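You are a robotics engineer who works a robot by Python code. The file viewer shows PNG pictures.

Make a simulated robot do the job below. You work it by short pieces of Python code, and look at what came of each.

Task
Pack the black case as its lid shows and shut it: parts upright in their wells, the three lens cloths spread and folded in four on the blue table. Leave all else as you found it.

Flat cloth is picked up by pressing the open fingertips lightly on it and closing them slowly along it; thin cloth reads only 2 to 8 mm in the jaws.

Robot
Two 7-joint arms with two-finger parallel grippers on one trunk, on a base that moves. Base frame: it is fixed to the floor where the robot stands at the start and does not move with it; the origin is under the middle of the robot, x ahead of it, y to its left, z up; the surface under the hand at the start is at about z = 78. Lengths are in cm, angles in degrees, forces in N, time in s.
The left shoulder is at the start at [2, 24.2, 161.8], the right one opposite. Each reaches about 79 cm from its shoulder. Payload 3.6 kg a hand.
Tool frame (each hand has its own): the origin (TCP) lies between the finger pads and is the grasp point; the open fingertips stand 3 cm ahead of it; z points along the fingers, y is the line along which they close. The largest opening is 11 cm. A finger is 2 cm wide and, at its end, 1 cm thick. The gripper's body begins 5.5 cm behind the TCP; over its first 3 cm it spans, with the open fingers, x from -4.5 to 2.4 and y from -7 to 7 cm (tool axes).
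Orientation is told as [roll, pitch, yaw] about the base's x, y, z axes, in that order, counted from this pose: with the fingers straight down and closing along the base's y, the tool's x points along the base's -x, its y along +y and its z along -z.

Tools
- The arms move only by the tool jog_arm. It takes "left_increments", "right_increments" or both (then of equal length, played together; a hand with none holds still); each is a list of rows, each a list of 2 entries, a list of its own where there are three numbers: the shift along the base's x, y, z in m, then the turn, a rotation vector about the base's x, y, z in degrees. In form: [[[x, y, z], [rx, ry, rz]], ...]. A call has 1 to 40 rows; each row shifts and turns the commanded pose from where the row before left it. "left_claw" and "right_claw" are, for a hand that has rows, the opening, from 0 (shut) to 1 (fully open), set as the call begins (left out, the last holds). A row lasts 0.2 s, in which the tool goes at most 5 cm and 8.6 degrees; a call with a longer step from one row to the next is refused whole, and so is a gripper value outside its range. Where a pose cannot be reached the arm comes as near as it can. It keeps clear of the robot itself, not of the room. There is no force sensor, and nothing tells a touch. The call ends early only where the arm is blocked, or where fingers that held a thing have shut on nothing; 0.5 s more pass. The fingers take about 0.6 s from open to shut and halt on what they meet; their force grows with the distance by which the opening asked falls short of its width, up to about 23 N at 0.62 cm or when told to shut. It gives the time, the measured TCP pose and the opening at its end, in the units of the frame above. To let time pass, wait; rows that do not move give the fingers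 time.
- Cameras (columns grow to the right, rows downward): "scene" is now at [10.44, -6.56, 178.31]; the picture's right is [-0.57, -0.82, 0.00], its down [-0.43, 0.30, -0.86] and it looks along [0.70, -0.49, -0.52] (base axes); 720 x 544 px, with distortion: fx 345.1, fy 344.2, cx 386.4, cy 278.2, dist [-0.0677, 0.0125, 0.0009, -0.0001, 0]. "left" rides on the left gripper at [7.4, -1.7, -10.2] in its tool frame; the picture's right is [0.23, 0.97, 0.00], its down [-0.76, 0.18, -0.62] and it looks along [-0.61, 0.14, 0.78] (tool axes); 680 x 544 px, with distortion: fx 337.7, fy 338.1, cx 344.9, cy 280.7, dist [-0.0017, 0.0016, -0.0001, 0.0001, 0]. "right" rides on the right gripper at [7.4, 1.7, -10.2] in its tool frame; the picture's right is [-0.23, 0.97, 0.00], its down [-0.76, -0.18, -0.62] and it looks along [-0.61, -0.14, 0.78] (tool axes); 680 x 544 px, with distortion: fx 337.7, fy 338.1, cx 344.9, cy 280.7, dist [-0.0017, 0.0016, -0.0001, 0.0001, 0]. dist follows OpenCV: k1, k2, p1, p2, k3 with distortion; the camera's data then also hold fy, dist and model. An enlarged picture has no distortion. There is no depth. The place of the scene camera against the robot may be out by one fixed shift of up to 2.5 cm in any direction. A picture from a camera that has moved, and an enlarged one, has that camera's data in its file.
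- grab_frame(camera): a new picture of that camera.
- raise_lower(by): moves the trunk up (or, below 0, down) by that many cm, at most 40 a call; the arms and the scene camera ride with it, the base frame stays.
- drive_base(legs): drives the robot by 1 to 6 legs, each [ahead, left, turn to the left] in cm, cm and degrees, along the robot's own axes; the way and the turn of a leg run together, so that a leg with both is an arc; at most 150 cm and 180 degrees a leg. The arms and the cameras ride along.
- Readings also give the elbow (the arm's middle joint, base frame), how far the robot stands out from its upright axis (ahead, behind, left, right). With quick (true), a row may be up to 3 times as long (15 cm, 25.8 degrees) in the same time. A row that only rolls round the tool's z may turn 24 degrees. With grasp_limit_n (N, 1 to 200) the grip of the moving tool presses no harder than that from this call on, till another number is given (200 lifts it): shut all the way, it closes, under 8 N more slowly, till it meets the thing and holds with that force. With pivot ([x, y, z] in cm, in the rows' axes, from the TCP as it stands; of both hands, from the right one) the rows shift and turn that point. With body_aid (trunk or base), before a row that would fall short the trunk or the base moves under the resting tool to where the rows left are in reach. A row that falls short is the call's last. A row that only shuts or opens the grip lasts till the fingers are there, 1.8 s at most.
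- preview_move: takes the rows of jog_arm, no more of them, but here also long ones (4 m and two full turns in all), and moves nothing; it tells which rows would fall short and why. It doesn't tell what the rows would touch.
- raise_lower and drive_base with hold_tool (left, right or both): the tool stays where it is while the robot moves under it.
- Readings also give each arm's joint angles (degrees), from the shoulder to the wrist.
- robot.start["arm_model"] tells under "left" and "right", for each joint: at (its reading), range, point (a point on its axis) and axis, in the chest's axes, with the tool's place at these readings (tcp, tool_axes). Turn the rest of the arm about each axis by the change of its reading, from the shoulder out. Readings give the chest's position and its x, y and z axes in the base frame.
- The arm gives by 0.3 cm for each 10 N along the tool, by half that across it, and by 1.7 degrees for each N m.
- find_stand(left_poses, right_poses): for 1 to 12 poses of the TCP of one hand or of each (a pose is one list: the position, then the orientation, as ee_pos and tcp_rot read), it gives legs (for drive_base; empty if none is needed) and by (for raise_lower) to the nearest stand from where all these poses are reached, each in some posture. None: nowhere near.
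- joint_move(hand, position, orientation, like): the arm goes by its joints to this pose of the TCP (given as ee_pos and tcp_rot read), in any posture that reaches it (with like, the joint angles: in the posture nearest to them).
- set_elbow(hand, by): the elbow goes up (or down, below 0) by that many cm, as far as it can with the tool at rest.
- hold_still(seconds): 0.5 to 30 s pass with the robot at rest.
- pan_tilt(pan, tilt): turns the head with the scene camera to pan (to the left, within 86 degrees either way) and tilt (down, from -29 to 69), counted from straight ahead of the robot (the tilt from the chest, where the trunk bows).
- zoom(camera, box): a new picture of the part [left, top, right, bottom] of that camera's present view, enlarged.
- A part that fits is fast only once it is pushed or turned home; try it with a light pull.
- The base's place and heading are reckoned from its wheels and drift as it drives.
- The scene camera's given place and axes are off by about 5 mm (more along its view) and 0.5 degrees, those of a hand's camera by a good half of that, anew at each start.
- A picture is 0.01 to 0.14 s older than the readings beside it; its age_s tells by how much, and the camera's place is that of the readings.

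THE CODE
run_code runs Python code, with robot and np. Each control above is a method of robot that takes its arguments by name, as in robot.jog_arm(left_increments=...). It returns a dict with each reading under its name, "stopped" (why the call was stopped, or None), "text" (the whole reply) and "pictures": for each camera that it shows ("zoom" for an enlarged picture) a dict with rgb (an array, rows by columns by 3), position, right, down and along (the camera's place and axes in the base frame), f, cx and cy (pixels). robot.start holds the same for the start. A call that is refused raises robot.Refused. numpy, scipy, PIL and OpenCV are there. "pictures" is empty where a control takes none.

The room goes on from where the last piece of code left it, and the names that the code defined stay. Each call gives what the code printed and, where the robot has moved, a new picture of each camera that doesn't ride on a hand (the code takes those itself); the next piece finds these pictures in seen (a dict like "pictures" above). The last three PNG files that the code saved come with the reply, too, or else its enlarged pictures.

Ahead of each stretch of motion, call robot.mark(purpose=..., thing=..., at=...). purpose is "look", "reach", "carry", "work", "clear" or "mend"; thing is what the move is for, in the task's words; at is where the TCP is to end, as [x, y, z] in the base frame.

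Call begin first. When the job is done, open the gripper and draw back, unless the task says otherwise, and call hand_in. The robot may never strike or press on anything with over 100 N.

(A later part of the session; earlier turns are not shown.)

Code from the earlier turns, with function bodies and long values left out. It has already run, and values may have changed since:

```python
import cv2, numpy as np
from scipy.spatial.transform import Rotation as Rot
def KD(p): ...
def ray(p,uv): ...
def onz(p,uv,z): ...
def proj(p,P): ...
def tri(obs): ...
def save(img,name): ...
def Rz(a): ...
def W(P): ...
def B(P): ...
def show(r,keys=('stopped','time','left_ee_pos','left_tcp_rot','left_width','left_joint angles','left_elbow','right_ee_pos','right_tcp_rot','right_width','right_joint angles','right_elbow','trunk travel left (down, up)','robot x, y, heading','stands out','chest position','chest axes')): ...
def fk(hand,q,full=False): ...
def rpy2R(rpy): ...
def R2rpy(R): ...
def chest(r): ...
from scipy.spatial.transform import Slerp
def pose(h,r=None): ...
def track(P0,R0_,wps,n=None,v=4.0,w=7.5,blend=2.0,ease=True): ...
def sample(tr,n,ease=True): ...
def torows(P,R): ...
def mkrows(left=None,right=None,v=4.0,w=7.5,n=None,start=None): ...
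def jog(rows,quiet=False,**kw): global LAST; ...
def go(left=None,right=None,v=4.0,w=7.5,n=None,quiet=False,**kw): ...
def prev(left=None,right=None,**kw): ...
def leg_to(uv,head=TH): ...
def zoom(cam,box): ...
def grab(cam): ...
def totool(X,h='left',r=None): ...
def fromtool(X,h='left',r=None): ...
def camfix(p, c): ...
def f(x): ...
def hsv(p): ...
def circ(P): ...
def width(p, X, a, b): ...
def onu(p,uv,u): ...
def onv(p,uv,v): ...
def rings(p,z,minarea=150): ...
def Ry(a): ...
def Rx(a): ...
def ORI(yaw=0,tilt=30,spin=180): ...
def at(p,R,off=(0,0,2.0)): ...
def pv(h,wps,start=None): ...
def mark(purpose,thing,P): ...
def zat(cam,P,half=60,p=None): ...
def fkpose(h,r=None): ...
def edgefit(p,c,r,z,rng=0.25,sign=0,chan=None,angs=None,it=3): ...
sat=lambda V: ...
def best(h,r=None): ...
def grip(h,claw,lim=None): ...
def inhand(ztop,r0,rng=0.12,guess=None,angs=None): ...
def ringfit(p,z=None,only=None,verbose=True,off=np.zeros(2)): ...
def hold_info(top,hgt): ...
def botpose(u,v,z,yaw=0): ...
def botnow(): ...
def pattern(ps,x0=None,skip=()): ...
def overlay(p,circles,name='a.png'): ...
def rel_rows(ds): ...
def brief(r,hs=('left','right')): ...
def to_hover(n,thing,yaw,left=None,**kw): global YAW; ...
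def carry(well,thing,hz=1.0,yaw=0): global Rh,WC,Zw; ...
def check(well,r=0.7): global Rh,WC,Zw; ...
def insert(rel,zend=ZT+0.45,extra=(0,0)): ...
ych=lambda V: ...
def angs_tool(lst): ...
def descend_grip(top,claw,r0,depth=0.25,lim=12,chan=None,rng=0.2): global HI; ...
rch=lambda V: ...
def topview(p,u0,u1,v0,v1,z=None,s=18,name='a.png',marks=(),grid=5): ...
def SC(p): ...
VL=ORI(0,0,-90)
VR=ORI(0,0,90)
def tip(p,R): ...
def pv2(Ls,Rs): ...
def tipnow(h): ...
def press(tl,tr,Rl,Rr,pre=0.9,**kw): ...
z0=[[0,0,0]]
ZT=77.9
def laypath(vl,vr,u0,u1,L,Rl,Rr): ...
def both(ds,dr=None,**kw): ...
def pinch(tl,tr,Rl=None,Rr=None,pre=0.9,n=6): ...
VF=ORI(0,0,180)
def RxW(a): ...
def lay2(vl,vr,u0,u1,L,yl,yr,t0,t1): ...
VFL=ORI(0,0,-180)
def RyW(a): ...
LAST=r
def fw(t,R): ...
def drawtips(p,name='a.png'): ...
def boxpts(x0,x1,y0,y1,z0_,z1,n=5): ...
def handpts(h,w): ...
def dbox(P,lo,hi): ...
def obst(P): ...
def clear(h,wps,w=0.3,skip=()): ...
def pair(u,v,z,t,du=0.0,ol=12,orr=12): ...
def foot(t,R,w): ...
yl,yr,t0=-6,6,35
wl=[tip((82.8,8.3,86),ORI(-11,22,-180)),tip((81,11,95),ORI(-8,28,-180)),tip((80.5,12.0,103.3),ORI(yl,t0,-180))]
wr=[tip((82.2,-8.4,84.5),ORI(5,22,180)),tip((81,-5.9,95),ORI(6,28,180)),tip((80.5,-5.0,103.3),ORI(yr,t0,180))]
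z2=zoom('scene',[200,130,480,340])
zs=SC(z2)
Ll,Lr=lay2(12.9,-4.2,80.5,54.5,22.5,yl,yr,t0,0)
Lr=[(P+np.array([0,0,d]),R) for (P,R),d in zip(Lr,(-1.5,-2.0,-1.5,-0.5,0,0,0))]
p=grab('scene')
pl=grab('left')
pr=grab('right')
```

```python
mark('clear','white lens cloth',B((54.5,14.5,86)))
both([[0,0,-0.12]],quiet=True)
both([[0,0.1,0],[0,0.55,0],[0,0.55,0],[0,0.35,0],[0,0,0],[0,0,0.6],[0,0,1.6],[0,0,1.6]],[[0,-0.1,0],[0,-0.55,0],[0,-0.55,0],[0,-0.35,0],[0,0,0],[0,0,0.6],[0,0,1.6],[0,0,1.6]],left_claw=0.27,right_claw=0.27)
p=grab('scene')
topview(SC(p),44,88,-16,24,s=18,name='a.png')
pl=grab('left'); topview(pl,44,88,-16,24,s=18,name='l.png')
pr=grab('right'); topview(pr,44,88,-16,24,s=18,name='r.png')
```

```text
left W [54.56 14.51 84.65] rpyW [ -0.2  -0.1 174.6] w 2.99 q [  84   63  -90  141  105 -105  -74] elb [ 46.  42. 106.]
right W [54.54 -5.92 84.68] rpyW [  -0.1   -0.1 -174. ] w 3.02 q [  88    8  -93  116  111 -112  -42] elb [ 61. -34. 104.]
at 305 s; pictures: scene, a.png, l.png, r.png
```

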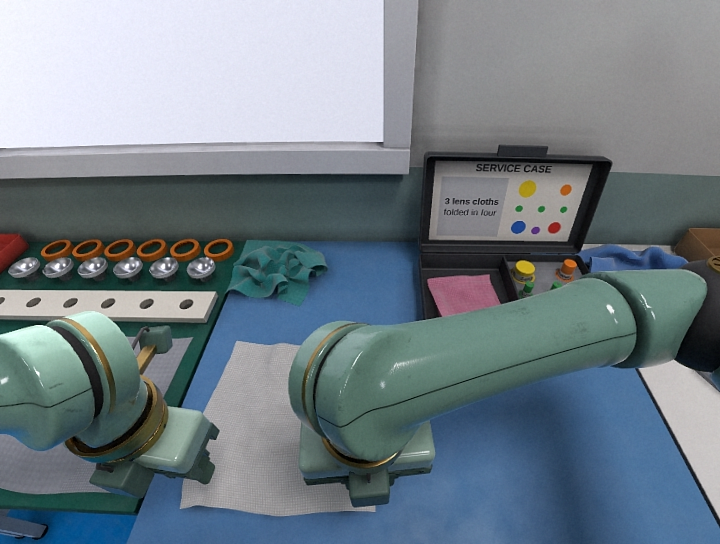

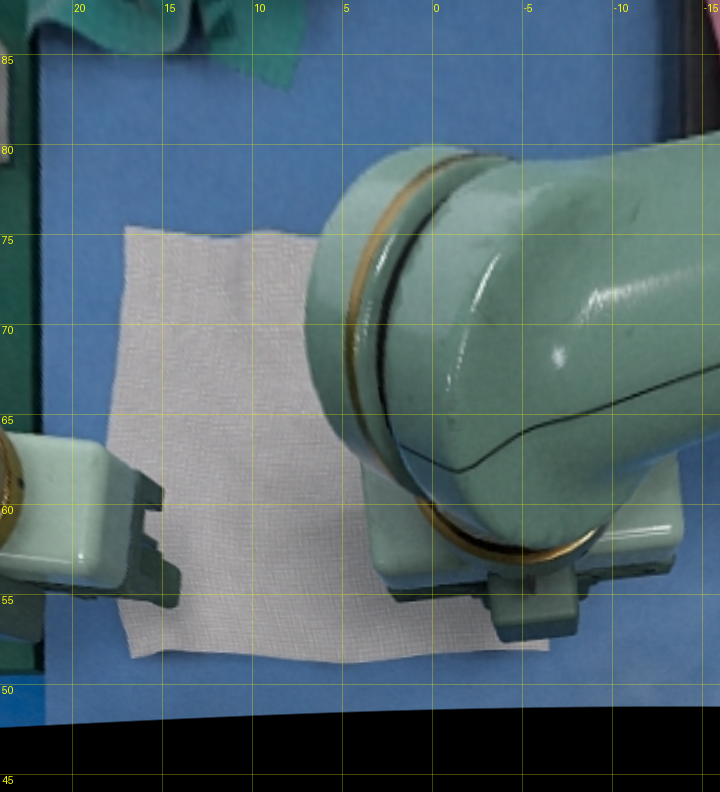

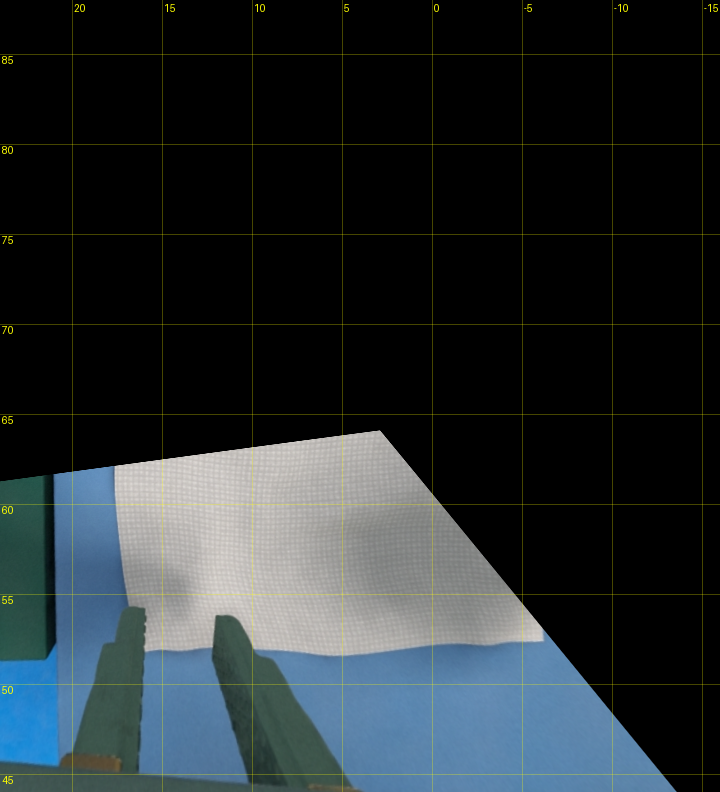

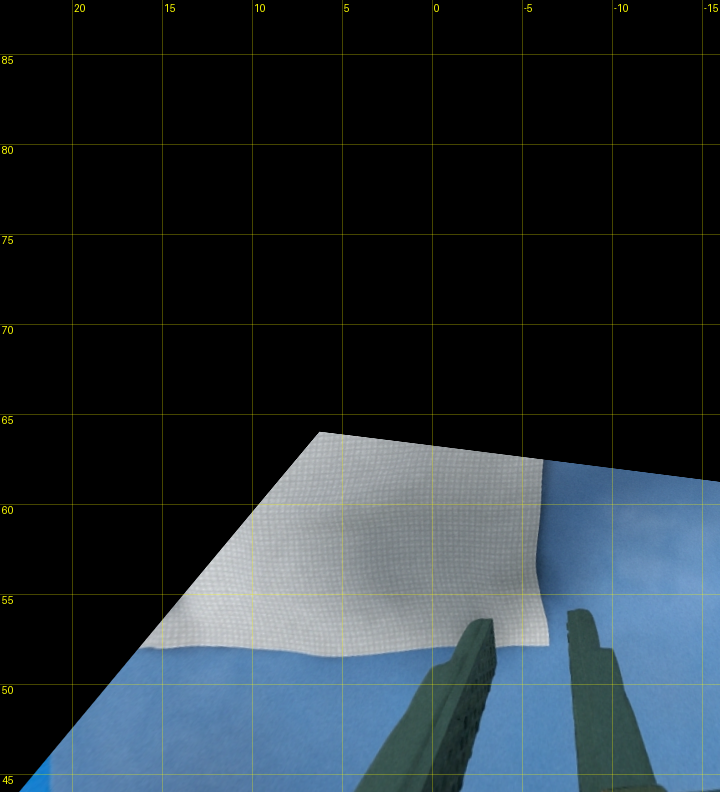

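```python
wl=[tip((64,13.5,83.5),VFL),tip((71.5,8,83),VFL),tip((73.6,4.4,81.3),VFL)]
wr=[tip((54.2,-5.0,82),VF),tip((53.6,-1.5,82),VF),tip((53.2,4.4,81.3),VF)]
t=prev(left=wl,right=wr)
if 'every row' in t:
    mark('reach','white lens cloth',tip((73.6,4.4,77.8),VFL)[0])
    r=go(left=wl,right=wr)
    p=grab('scene')
    topview(SC(p),46,82,-12,22,s=22,name='a.png',grid=2)
    pl=grab('left'); topview(pl,46,82,-12,22,s=22,name='l.png',grid=2)
    pr=grab('right'); topview(pr,46,82,-12,22,s=22,name='r.png',grid=2)
```

```text
every row is in reach
left W [73.66  4.36 84.29] rpyW [ -0.2   0.1 179.7] w 2.99 q [  89   30  -87   93  112 -106  -84] elb [ 58.  29. 105.]
right W [53.17  4.39 84.28] rpyW [   0.    -0.1 -179.9] w 3.02 q [  87  -11  -94   96  111 -111  -36] elb [ 59. -24. 104.]
at 307 s; pictures: scene, a.png, l.png, r.png
```

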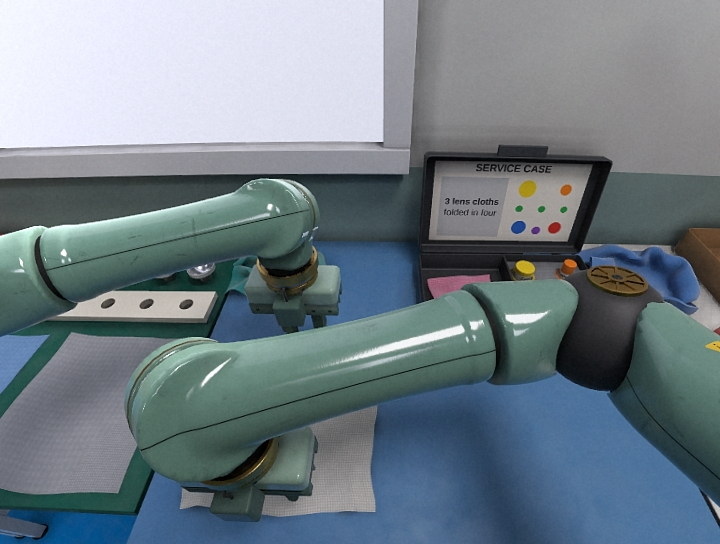

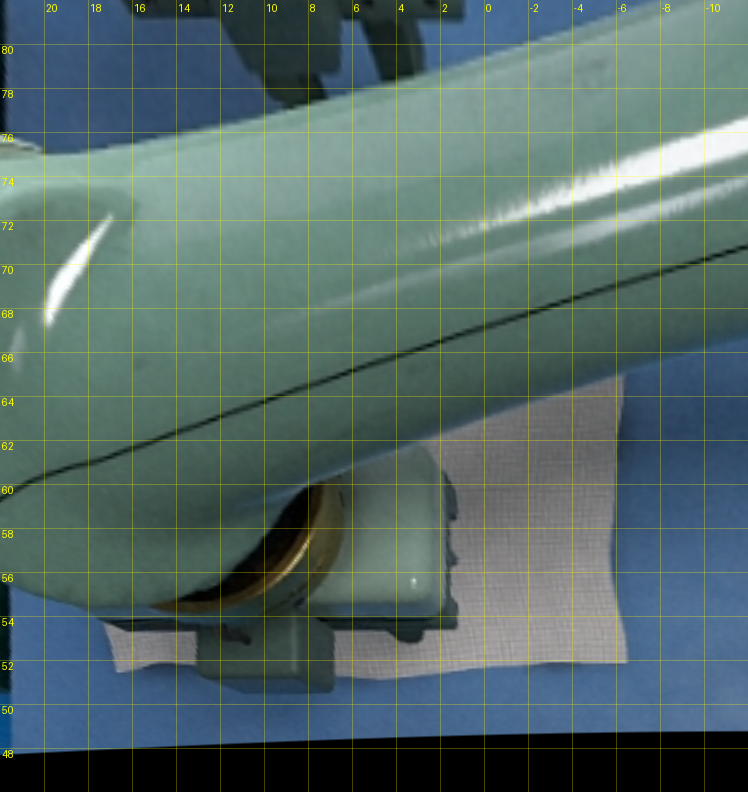

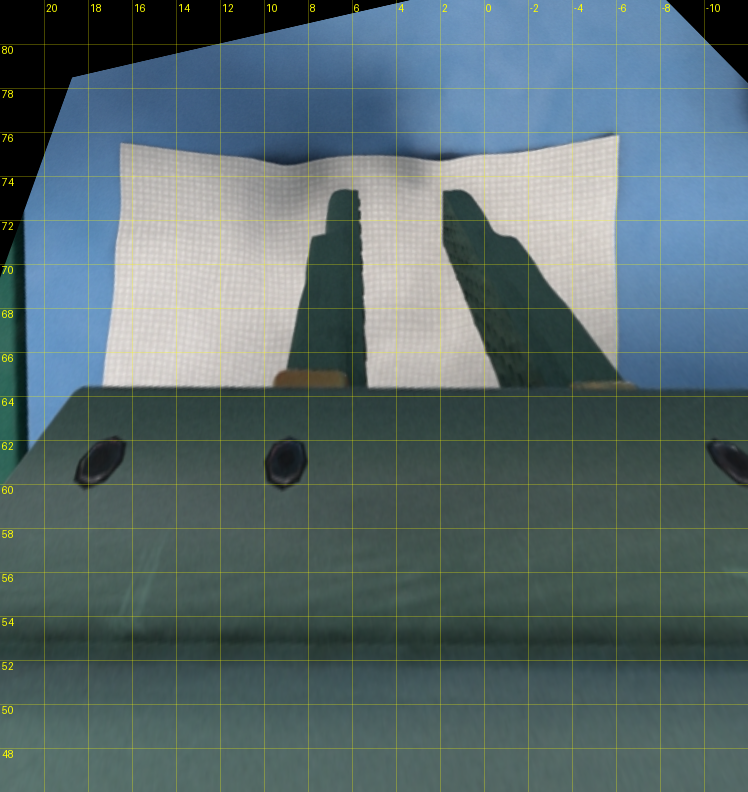

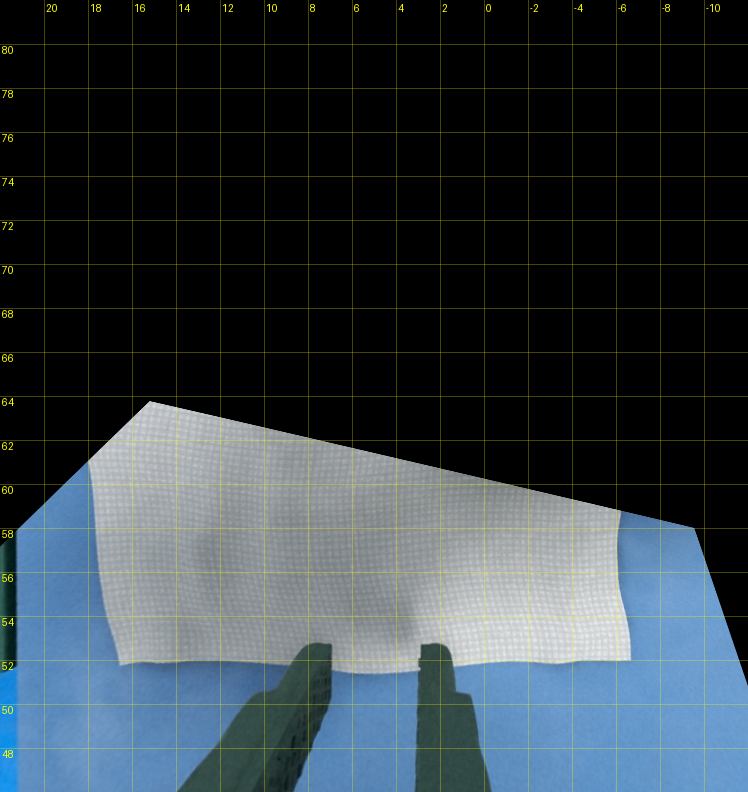

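```python
mark('reach','white lens cloth',tip((73.5,4.3,77.72),VFL)[0])
pinch(np.array([73.5,4.3,77.72]),np.array([52.95,4.15,77.77]),VFL,VF,pre=0.9,n=7)
z=zoom('left',[230,110,470,302]); save(z['rgb'],'l.png')
z=zoom('right',[230,110,470,302]); save(z['rgb'],'r.png')
```

```text
left tip [73.39  4.34 77.94]
right tip [52.93  4.2  78.01]
left W [73.44  4.37 80.88] rpyW [   0.1   -0.  -179.8] w 0.21 q [  85   29  -87   91  106 -102  -86] elb [ 58.  28. 103.]
right W [52.96  4.17 80.98] rpyW [   0.     0.2 -179.8] w 0.21 q [  83  -11  -96   95  105 -108  -38] elb [ 59. -24. 101.]
at 311 s; pictures: scene, l.png, r.png
```

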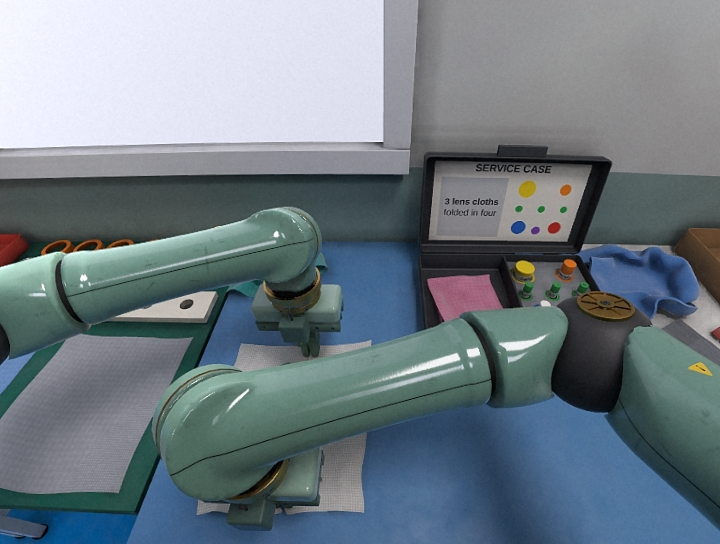

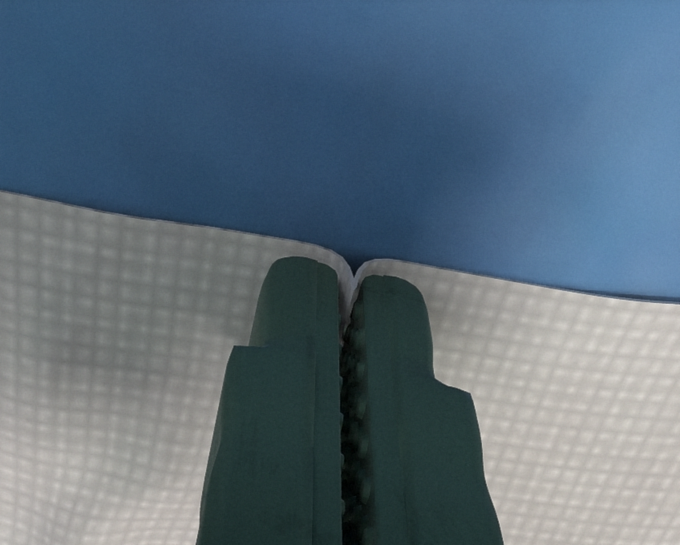

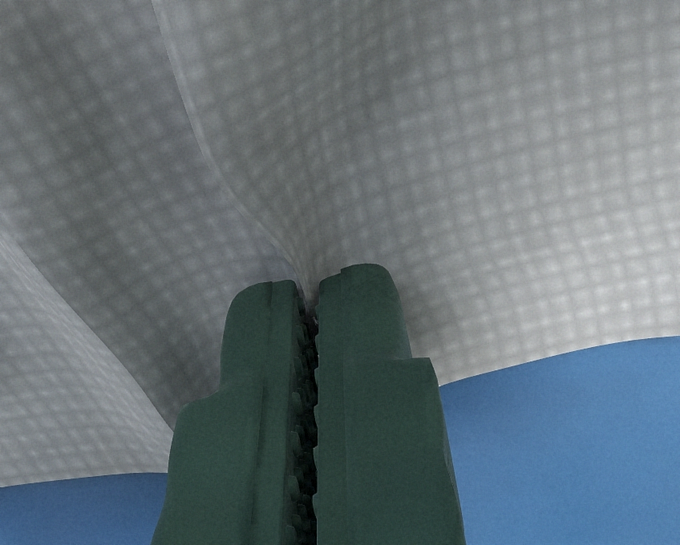

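```python
uL,uR=73.55,52.85
def line(v,h): return tip((uL,v,ZT+h),VFL),tip((uR,v-0.1,ZT+h),VF)
pts=[line(4.2,4),line(3.2,10),line(0,13.2),line(-6,13.4),line(-9,13)]
lay=[line(v,h) for v,h in [(-7.8,11.4),(-4,8.2),(0,4.3),(3.3,1.2),(4.3,0.55)]]
t=pv2([a for a,b in pts+lay],[b for a,b in pts+lay])
if 'every row' in t:
    mark('work','white lens cloth',pts[-1][0][0])
    r=go(left=[a for a,b in pts],right=[b for a,b in pts],v=2.8,left_claw=0,right_claw=0,grasp_limit_n=16)
    pl=grab('left'); save(pl['rgb'],'l.png')
    pr=grab('right'); save(pr['rgb'],'r.png')
```

```text
every row is in reach
left W [73.51 -9.05 93.7 ] rpyW [  0.2   0.1 179.9] w 0.21 q [ 102    8  -88   80  126 -112  -72] elb [ 62.  17. 112.]
right W [52.79 -9.11 93.73] rpyW [ -0.1   0.  179.5] w 0.21 q [ 101   13  -87  126  128 -114  -29] elb [ 62. -37. 111.]
at 315 s; pictures: scene, l.png, r.png
```

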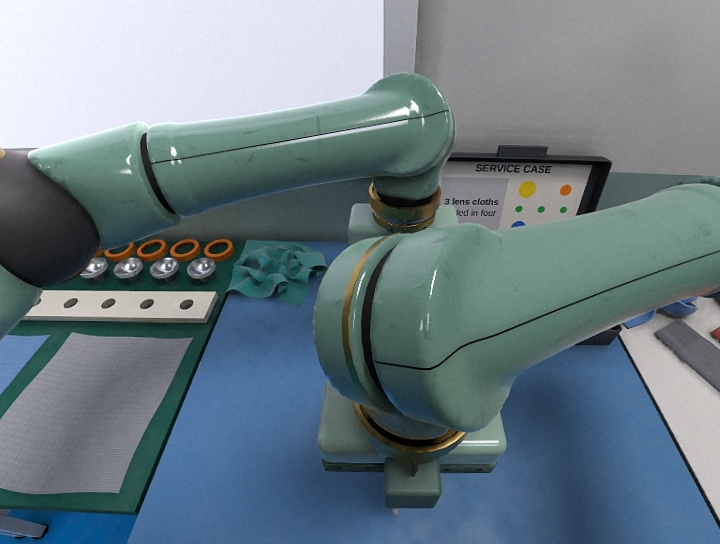

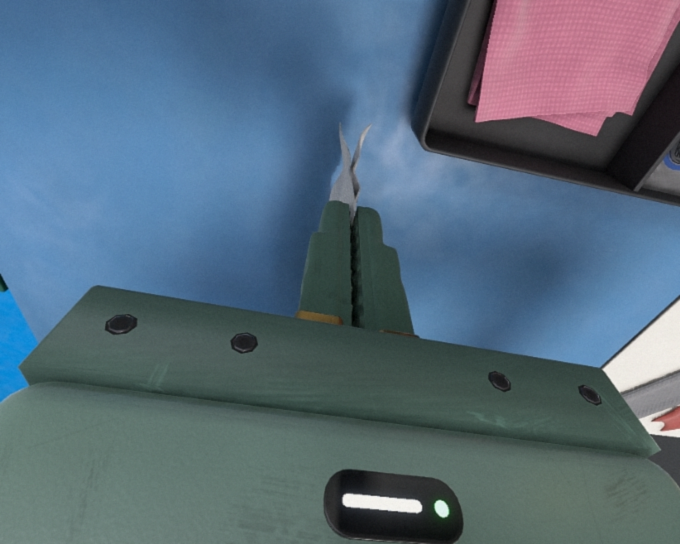

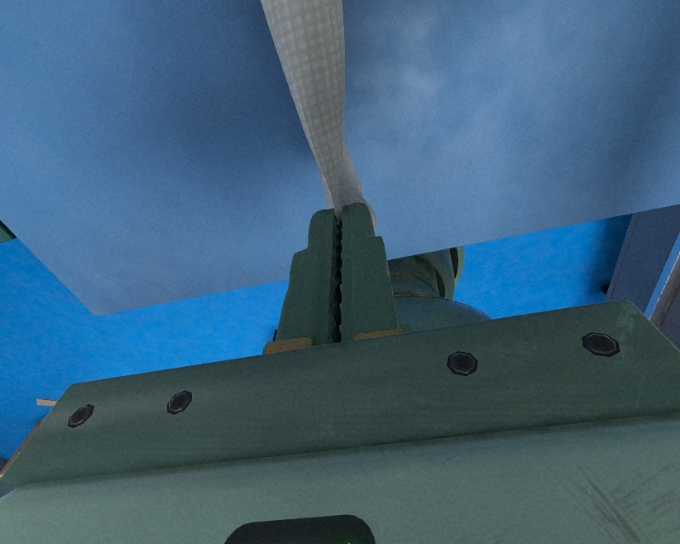

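```python
mark('work','white lens cloth',lay[-1][0][0])
r=go(left=[a for a,b in lay],right=[b for a,b in lay],v=2.4,quiet=True)
mark('clear','white lens cloth',B((73.5,8,85)))
both([[0,0.1,0],[0,0.5,0],[0,1.0,0],[0,1.2,0.1],[0,0.8,0.8],[0,0.3,1.6],[0,0,1.2]],left_claw=0.3,right_claw=0.3)
p=grab('scene')
pl=grab('left'); topview(pl,46,82,-16,18,s=22,name='l.png',grid=2)
pr=grab('right'); topview(pr,46,82,-16,18,s=22,name='r.png',grid=2)
```

```text
left W [73.61  8.27 85.12] rpyW [  0.2  -0.1 179.7] w 3.3 q [  89   36  -86   96  113 -106  -87] elb [ 56.  32. 106.]
right W [52.85  8.11 85.11] rpyW [   0.     0.1 -179.9] w 3.3 q [  86  -18  -92   88  112 -113  -37] elb [ 58. -20. 104.]
at 319 s; pictures: scene, l.png, r.png
```

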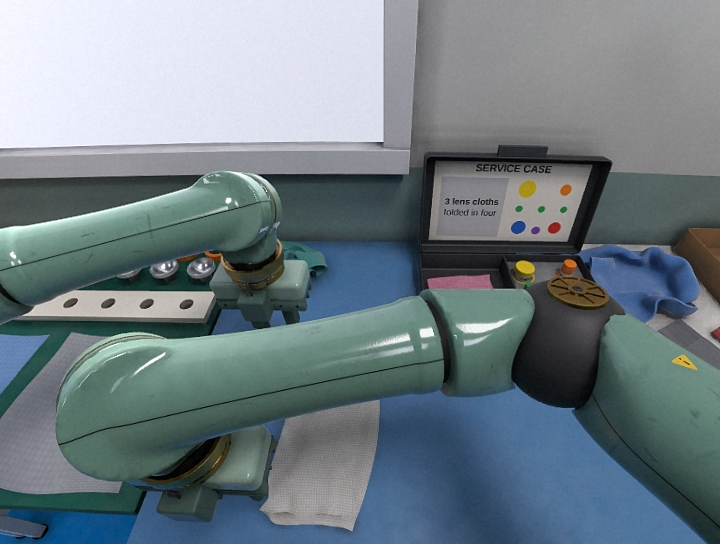

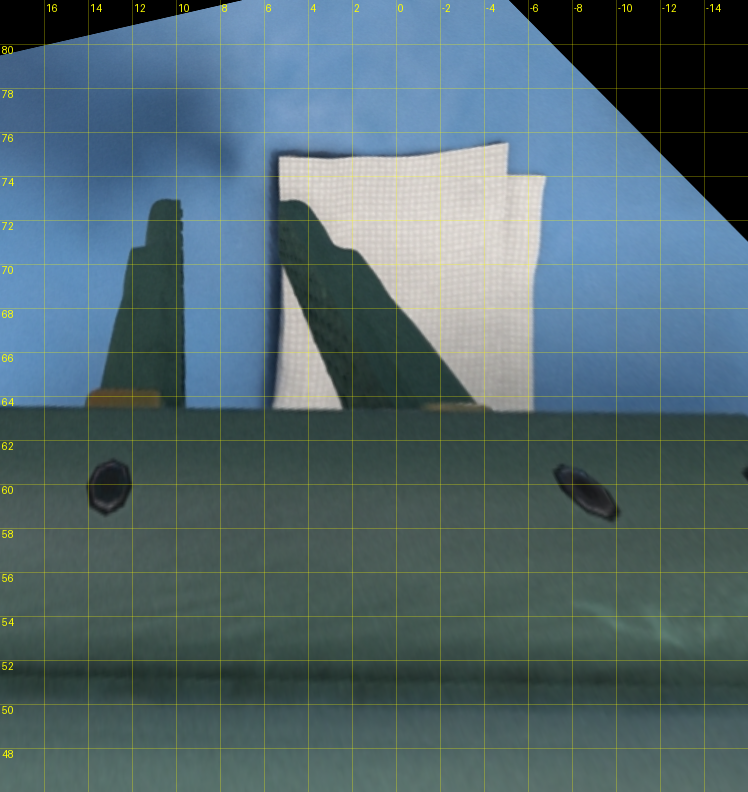

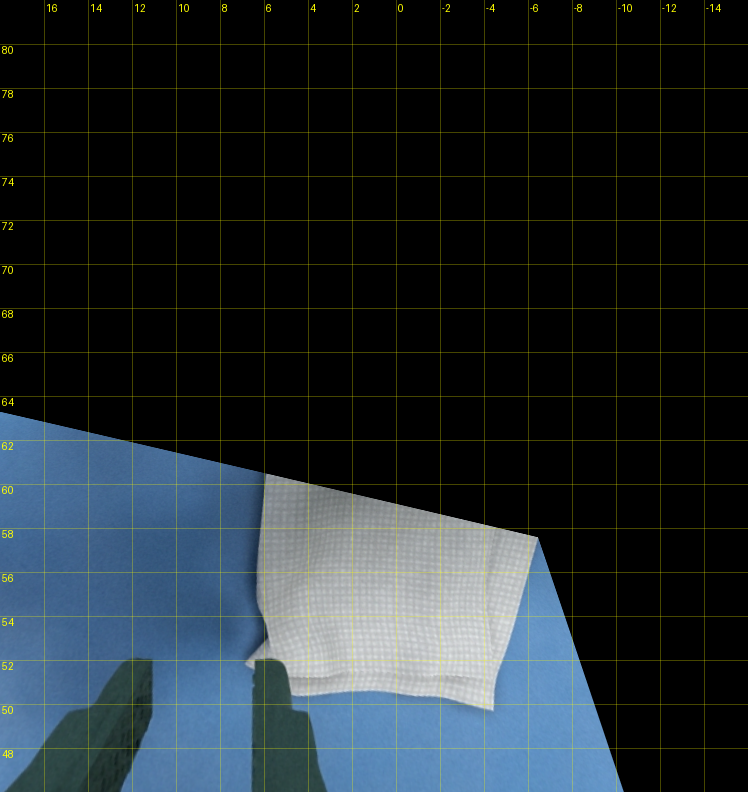

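```python
z2=zoom('scene',[240,390,400,540]); save(z2['rgb'],'z2.png')
z=zoom('right',[300,90,600,330]); save(z['rgb'],'z.png')
```

```text
at 319 s; pictures: z2.png, z.png
```

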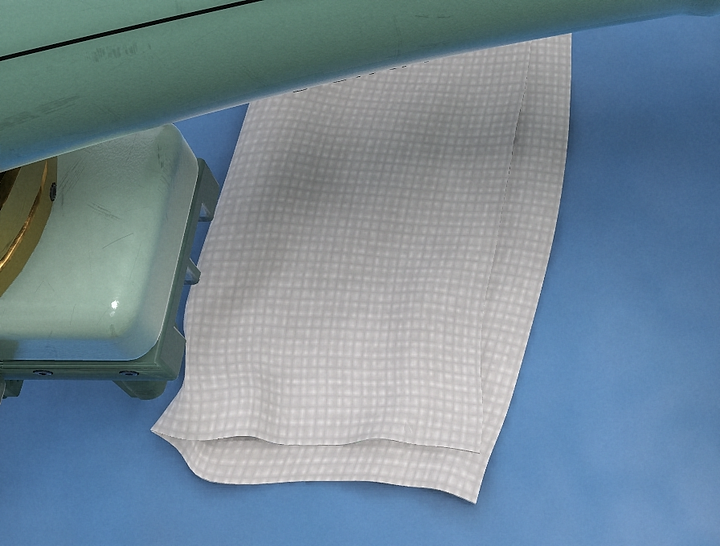

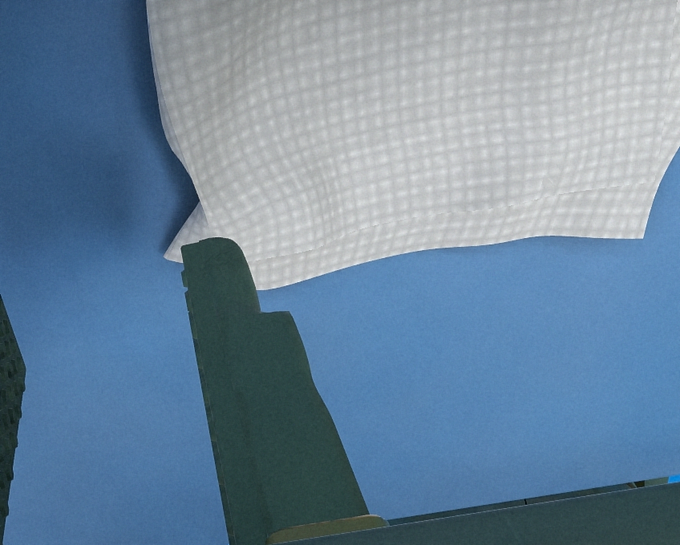

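```python
from scipy.spatial import cKDTree
def hh(left,right,wl_=3.3,wr_=3.3,**kw):
    rows=mkrows(left,right,**kw)
    S={h:list(pose(h)) for h in('left','right')}
    out=[]
    n=len(next(iter(rows.values())))
    for i in range(n):
        pts={}
        for h,w_ in(('left',wl_),('right',wr_)):
            if h+'_increments' in rows:
                d,rv=rows[h+'_increments'][i]
                S[h]=[S[h][0]+np.array(d)*100,Rot.from_rotvec(rv,degrees=True).as_matrix()@S[h][1]]
            pts[h]=np.vstack([g@S[h][1].T+S[h][0] for g in handpts(h,w_).values()])
        out.append(cKDTree(pts['left']).query(pts['right'])[0].min())
    print(np.round(out,1))
def mixR(R0,R1,f): return Slerp([0,1],Rot.from_matrix([R0,R1]))(f).as_matrix()
SL=RxW(-10)@VL; SR=RxW(23)@VR
wl=[tip((72.5,9,83),mixR(VFL,SL,.33)),tip((67.5,7,83),mixR(VFL,SL,.7)),tip((63.1,4.3,81.3),SL)]
wr=[tip((54.5,0,83),mixR(VF,SR,.33)),tip((59,-4.5,83),mixR(VF,SR,.7)),tip((62.6,-5,81.3),SR)]
hh(wl,wr,wr_=4)
t=prev(left=wl,right=wr)
```

```text
[5.5 5.5 6.8 8.3 8.2 7.2 6.6 5.2 4.6 4.  3.9 4.4 5.1 5.6]
every row is in reach
at 319 s; pictures: scene
```

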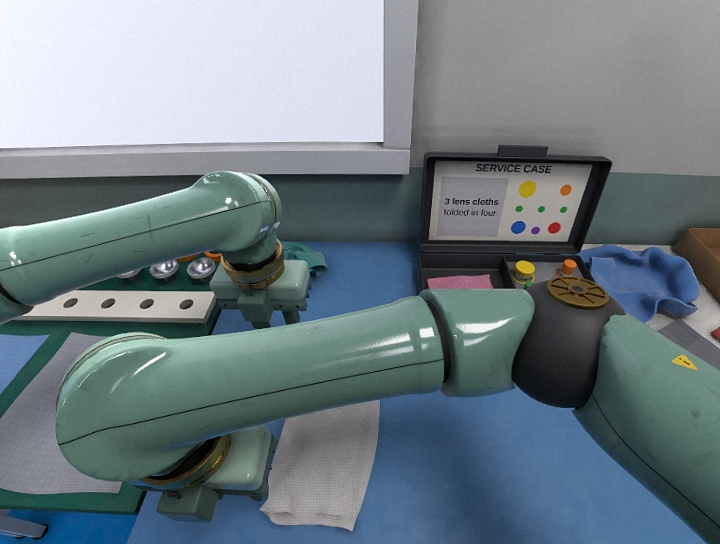

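```python
mark('reach','white lens cloth',tip((63.1,4.3,77.9),SL)[0])
r=go(left=wl,right=wr,left_claw=0.3,right_claw=0.35)
p=grab('scene')
topview(SC(p),46,82,-16,18,s=22,name='a.png',grid=2)
pl=grab('left'); topview(pl,54,72,-9,9,s=42,name='l.png',grid=1)
pr=grab('right'); topview(pr,54,72,-9,9,s=42,name='r.png',grid=1)
```

```text
left W [63.05  4.83 84.26] rpyW [ -0.1 -10.1 -89.7] w 3.3 q [ 93  44 -97 121 105 -86  12] elb [ 54.  35. 108.]
right W [62.66 -6.21 84.05] rpyW [ -0.  -23.   90.1] w 3.9 q [ 78  23 -83 111  95 -86  21] elb [ 58. -42. 100.]
at 322 s; pictures: scene, a.png, l.png, r.png
```

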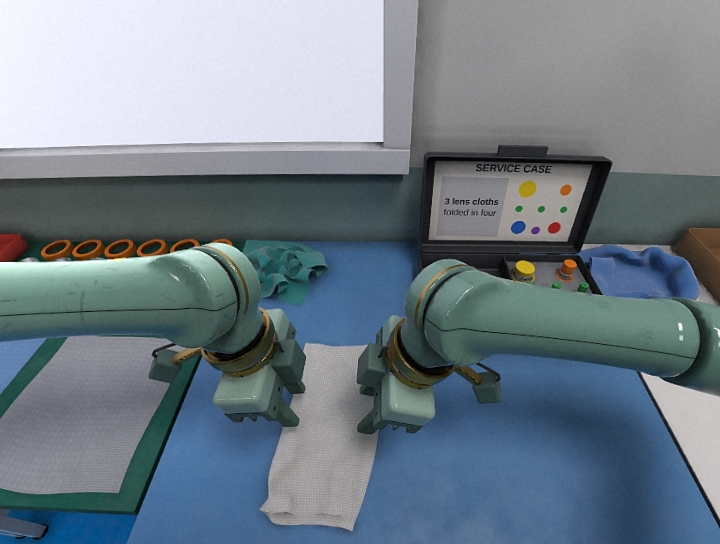

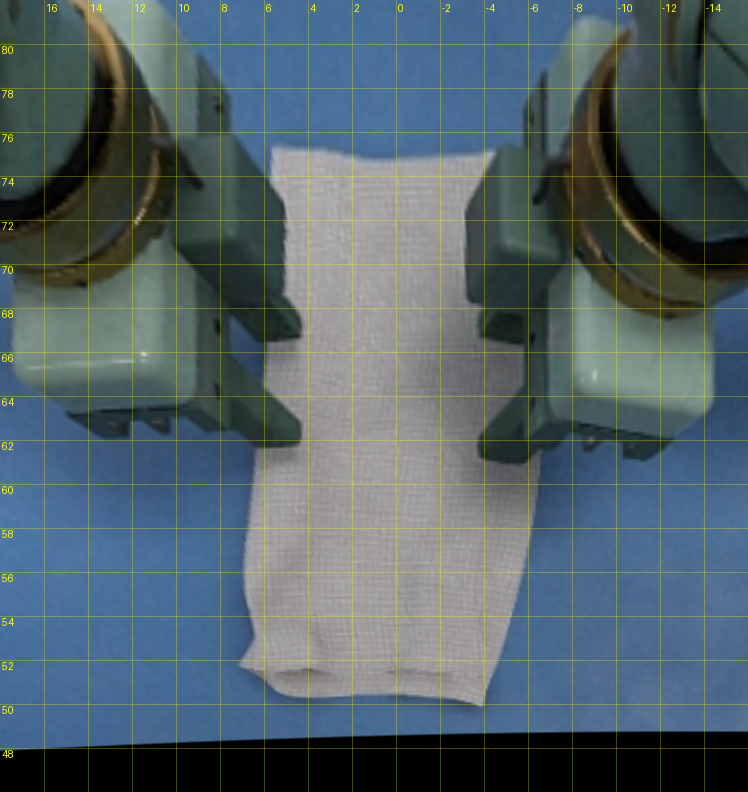

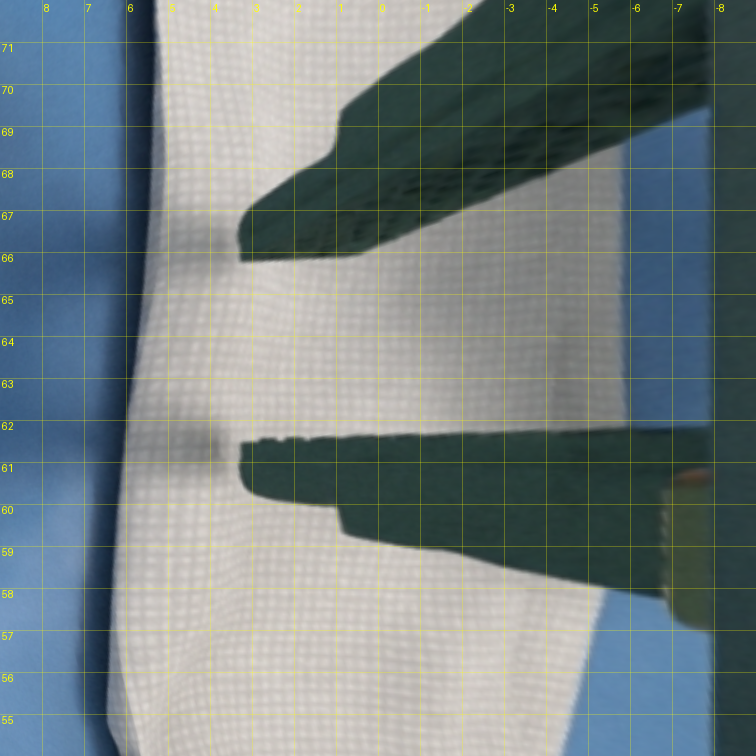

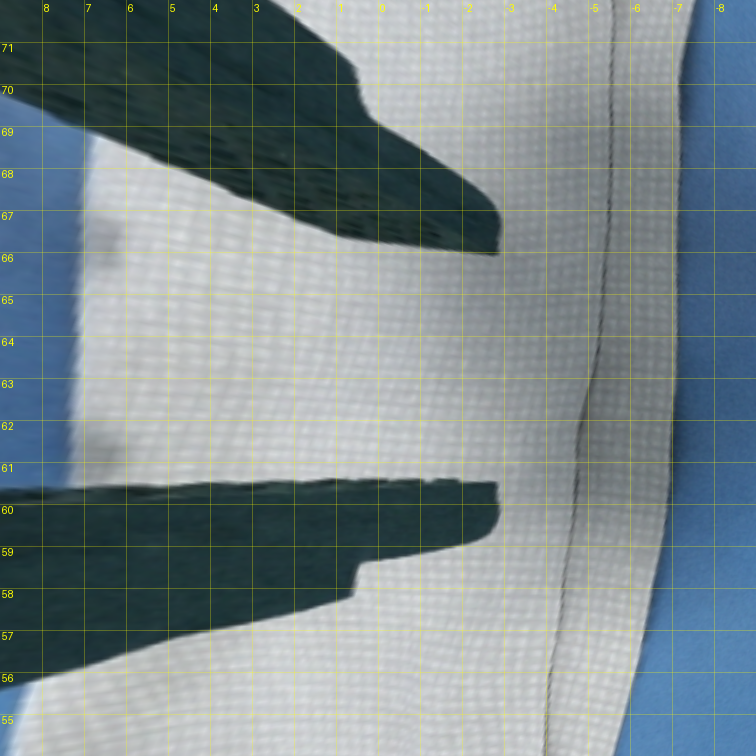

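```python
SR2=Rz(-5)@SR
tl=np.array([63.1,4.45,77.93]);tr=np.array([62.6,-4.65,78.17])
mark('reach','white lens cloth',tip(tl,SL)[0])
press(tl,tr,SL,SR2,pre=1.0,quiet=True)
z=zoom('right',[230,110,470,302]); save(z['rgb'],'r.png')
z=zoom('left',[230,110,470,302]); save(z['rgb'],'l.png')
```

```text
left tip [63.08  4.41 78.1 ]
right tip [62.56 -4.6  78.36]
at 323 s; pictures: scene, r.png, l.png
```

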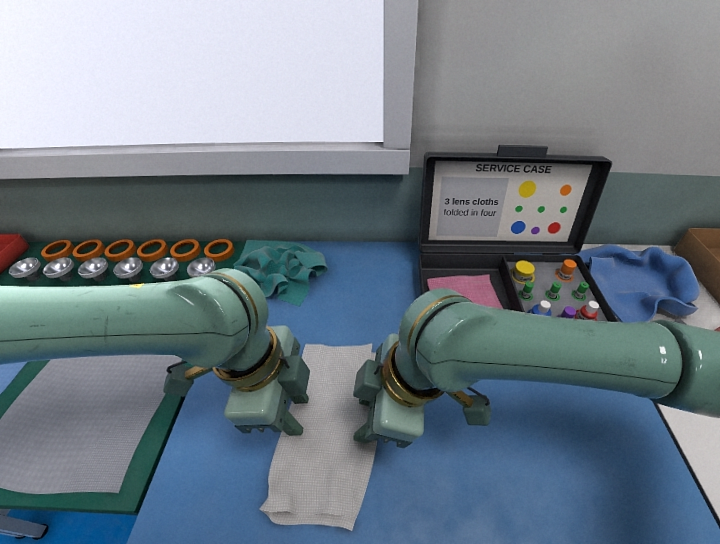

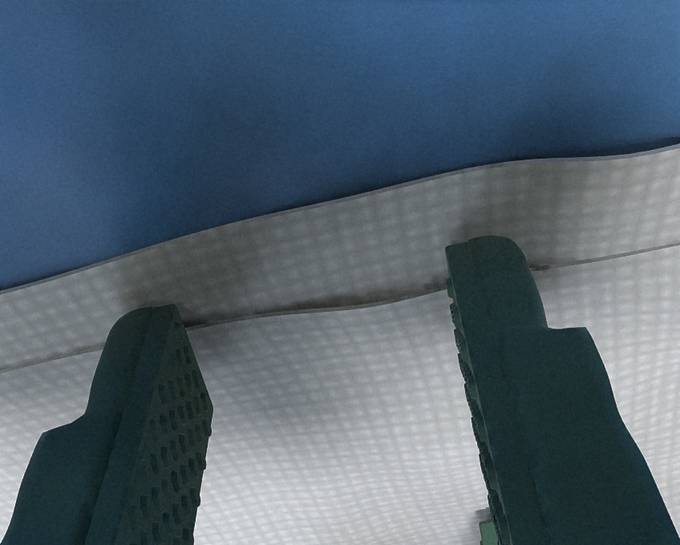

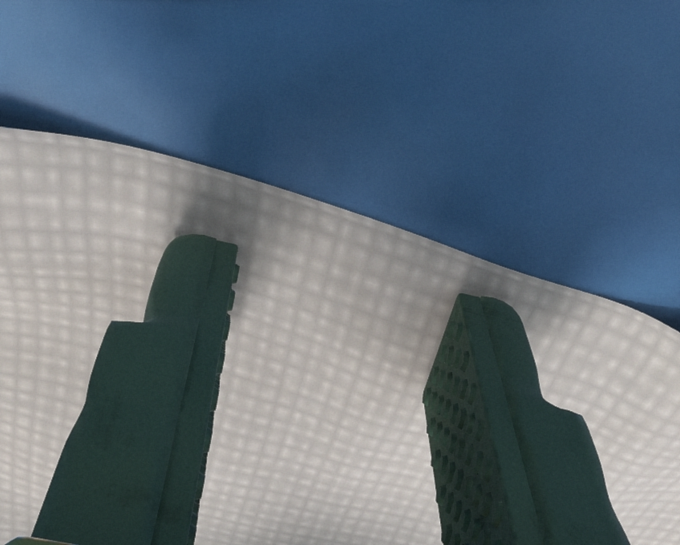

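```python
r=both(z0*9,left_claw=0,right_claw=0,grasp_limit_n=7.5)
z=zoom('right',[230,110,470,302]); save(z['rgb'],'r.png')
z=zoom('left',[230,110,470,302]); save(z['rgb'],'l.png')
z2=zoom('scene',[220,330,440,540]); save(z2['rgb'],'z2.png')
```

```text
left W [63.11  4.88 81.04] rpyW [ -0.2 -10.  -90.2] w 0.23 q [ 89  44 -98 118 100 -83  10] elb [ 54.  35. 106.]
right W [62.46 -5.77 81.08] rpyW [ -0.1 -22.9  85.2] w 0.73 q [ 74  22 -84 110  88 -84  25] elb [ 57. -42.  98.]
at 328 s; pictures: scene, r.png, l.png, z2.png
```

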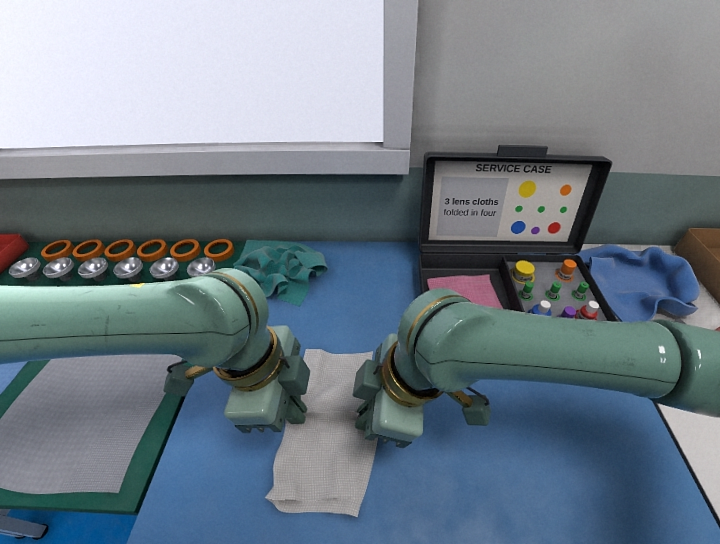

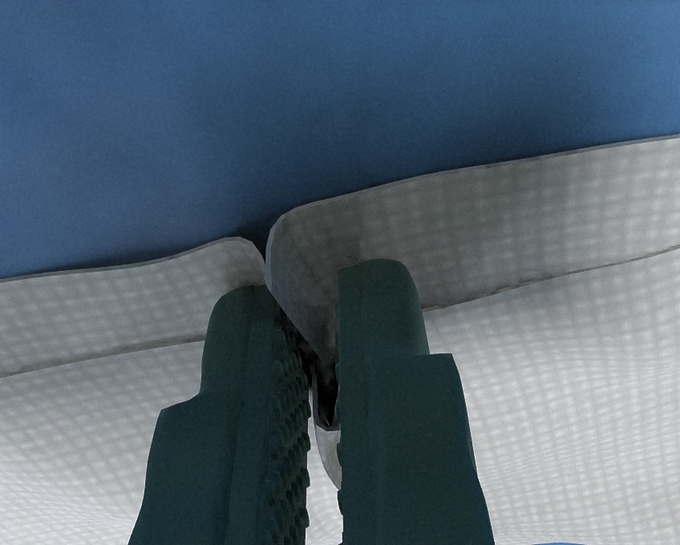

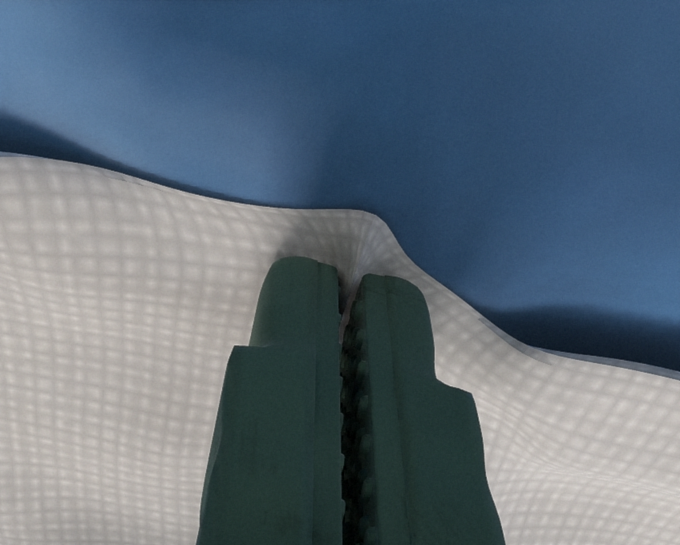

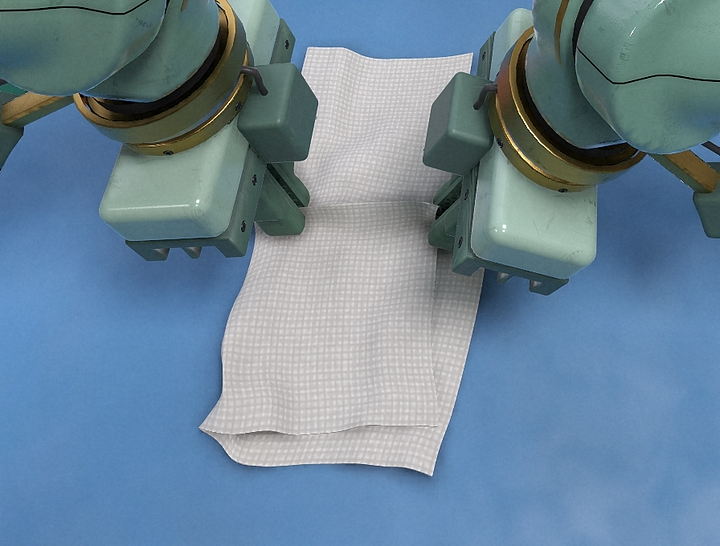

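```python
def pr2(u,h,dz=0.2): return tip((u,4.45,ZT+h),SL),tip((u-0.3,-4.65,ZT+h+dz),SR2)
mark('work','white lens cloth',pr2(63,13.3)[0][0])
r=both(z0*2,left_claw=0,right_claw=0,grasp_limit_n=17)
if 0.15<LAST['right_width']<0.8:
    pts=[pr2(63,3),pr2(63,9),pr2(63,13.3)]
    r=go(left=[a for a,b in pts],right=[b for a,b in pts],v=2.6)
z=zoom('right',[230,110,470,302]); save(z['rgb'],'r.png')
z=zoom('left',[230,110,470,302]); save(z['rgb'],'l.png')
z2=zoom('scene',[200,290,460,500]); save(z2['rgb'],'z2.png')
```

```text
left W [63.14  4.89 81.04] rpyW [ -0.2 -10.  -90.1] w 0.21 q [ 89  44 -98 118 100 -83  10] elb [ 54.  35. 106.]
right W [62.51 -5.74 81.06] rpyW [ -0.2 -23.   85.2] w 0.68 q [ 74  22 -84 110  88 -84  25] elb [ 57. -42.  98.]
left W [63.01  4.96 94.11] rpyW [ -0.3 -10.3 -90. ] w 0.18 q [107  46 -93 124 123 -94  15] elb [ 54.  36. 114.]
right W [62.57 -5.82 94.04] rpyW [  0.5 -23.   84.9] w 0.68 q [ 91  22 -79 115 109 -93  35] elb [ 60. -42. 107.]
at 331 s; pictures: scene, r.png, l.png, z2.png
```

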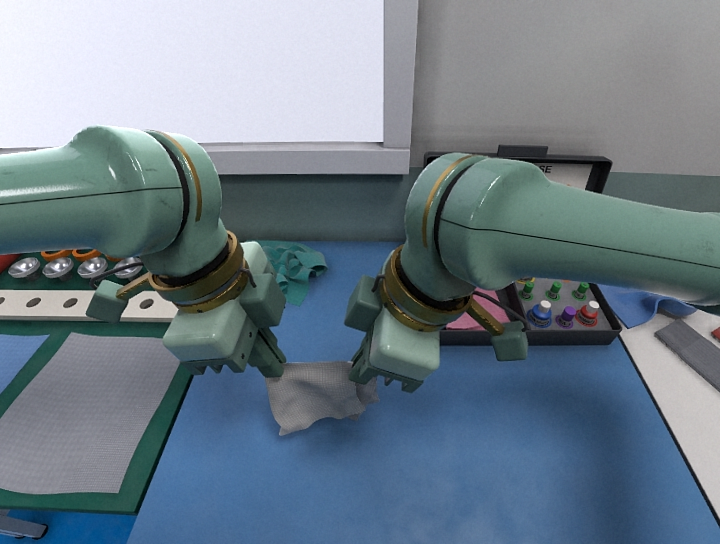

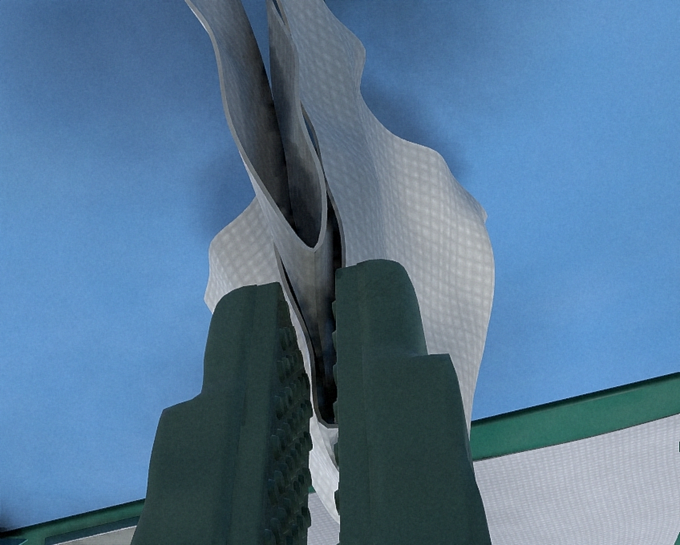

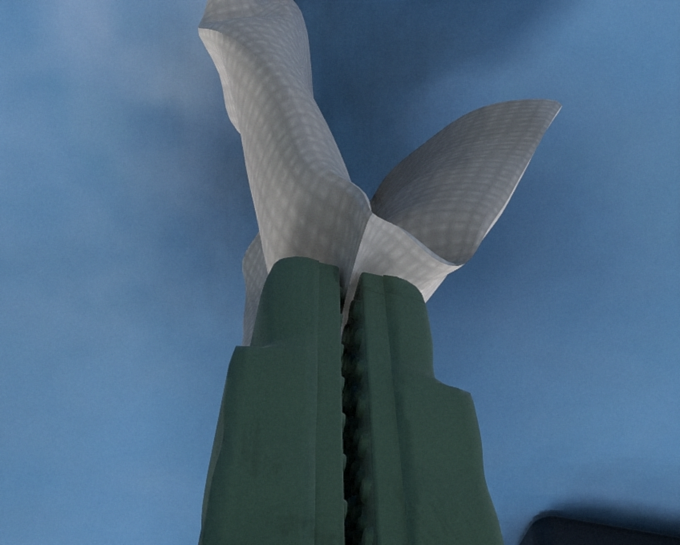

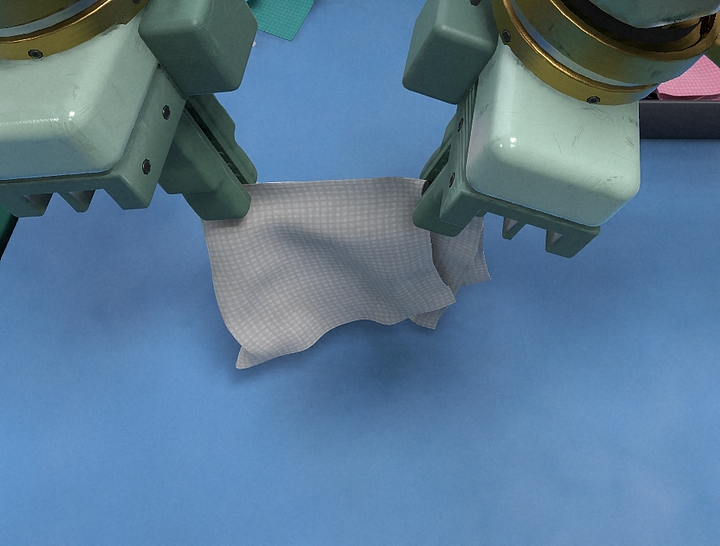

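```python
zl=zoom('left',[230,110,470,302]);zr=zoom('right',[230,110,470,302]);zs=SC(z2)
for zz in (80,81,82,83):
    print(zz,np.round(W(onz(zl,(561,104),zz)),1),np.round(W(onz(zl,(205,5),zz)),1),np.round(W(onz(zs,(238,368),zz)),1),np.round(W(onz(zr,(208,305),zz)),1),np.round(W(onz(zl,(460,265),zz)),1))
pl=grab('left'); save(pl['rgb'],'l.png')
pr=grab('right'); save(pr['rgb'],'r.png')
```

```text
80 [68.6  3.9 80. ] [59.7  4.1 80. ] [59.8  5.9 80. ] [69.   6.5 80. ] [67.7 -1.3 80. ]
81 [68.3  4.3 81. ] [59.8  4.5 81. ] [59.4  5.6 81. ] [68.5  5.4 81. ] [67.5 -0.6 81. ]
82 [68.   4.8 82. ] [59.9  5.  82. ] [59.1  5.3 82. ] [68.1  4.3 82. ] [67.2  0.1 82. ]
83 [67.7  5.2 83. ] [59.9  5.4 83. ] [58.7  5.  83. ] [67.7  3.2 83. ] [66.9  0.7 83. ]
at 331 s; pictures: l.png, r.png
```

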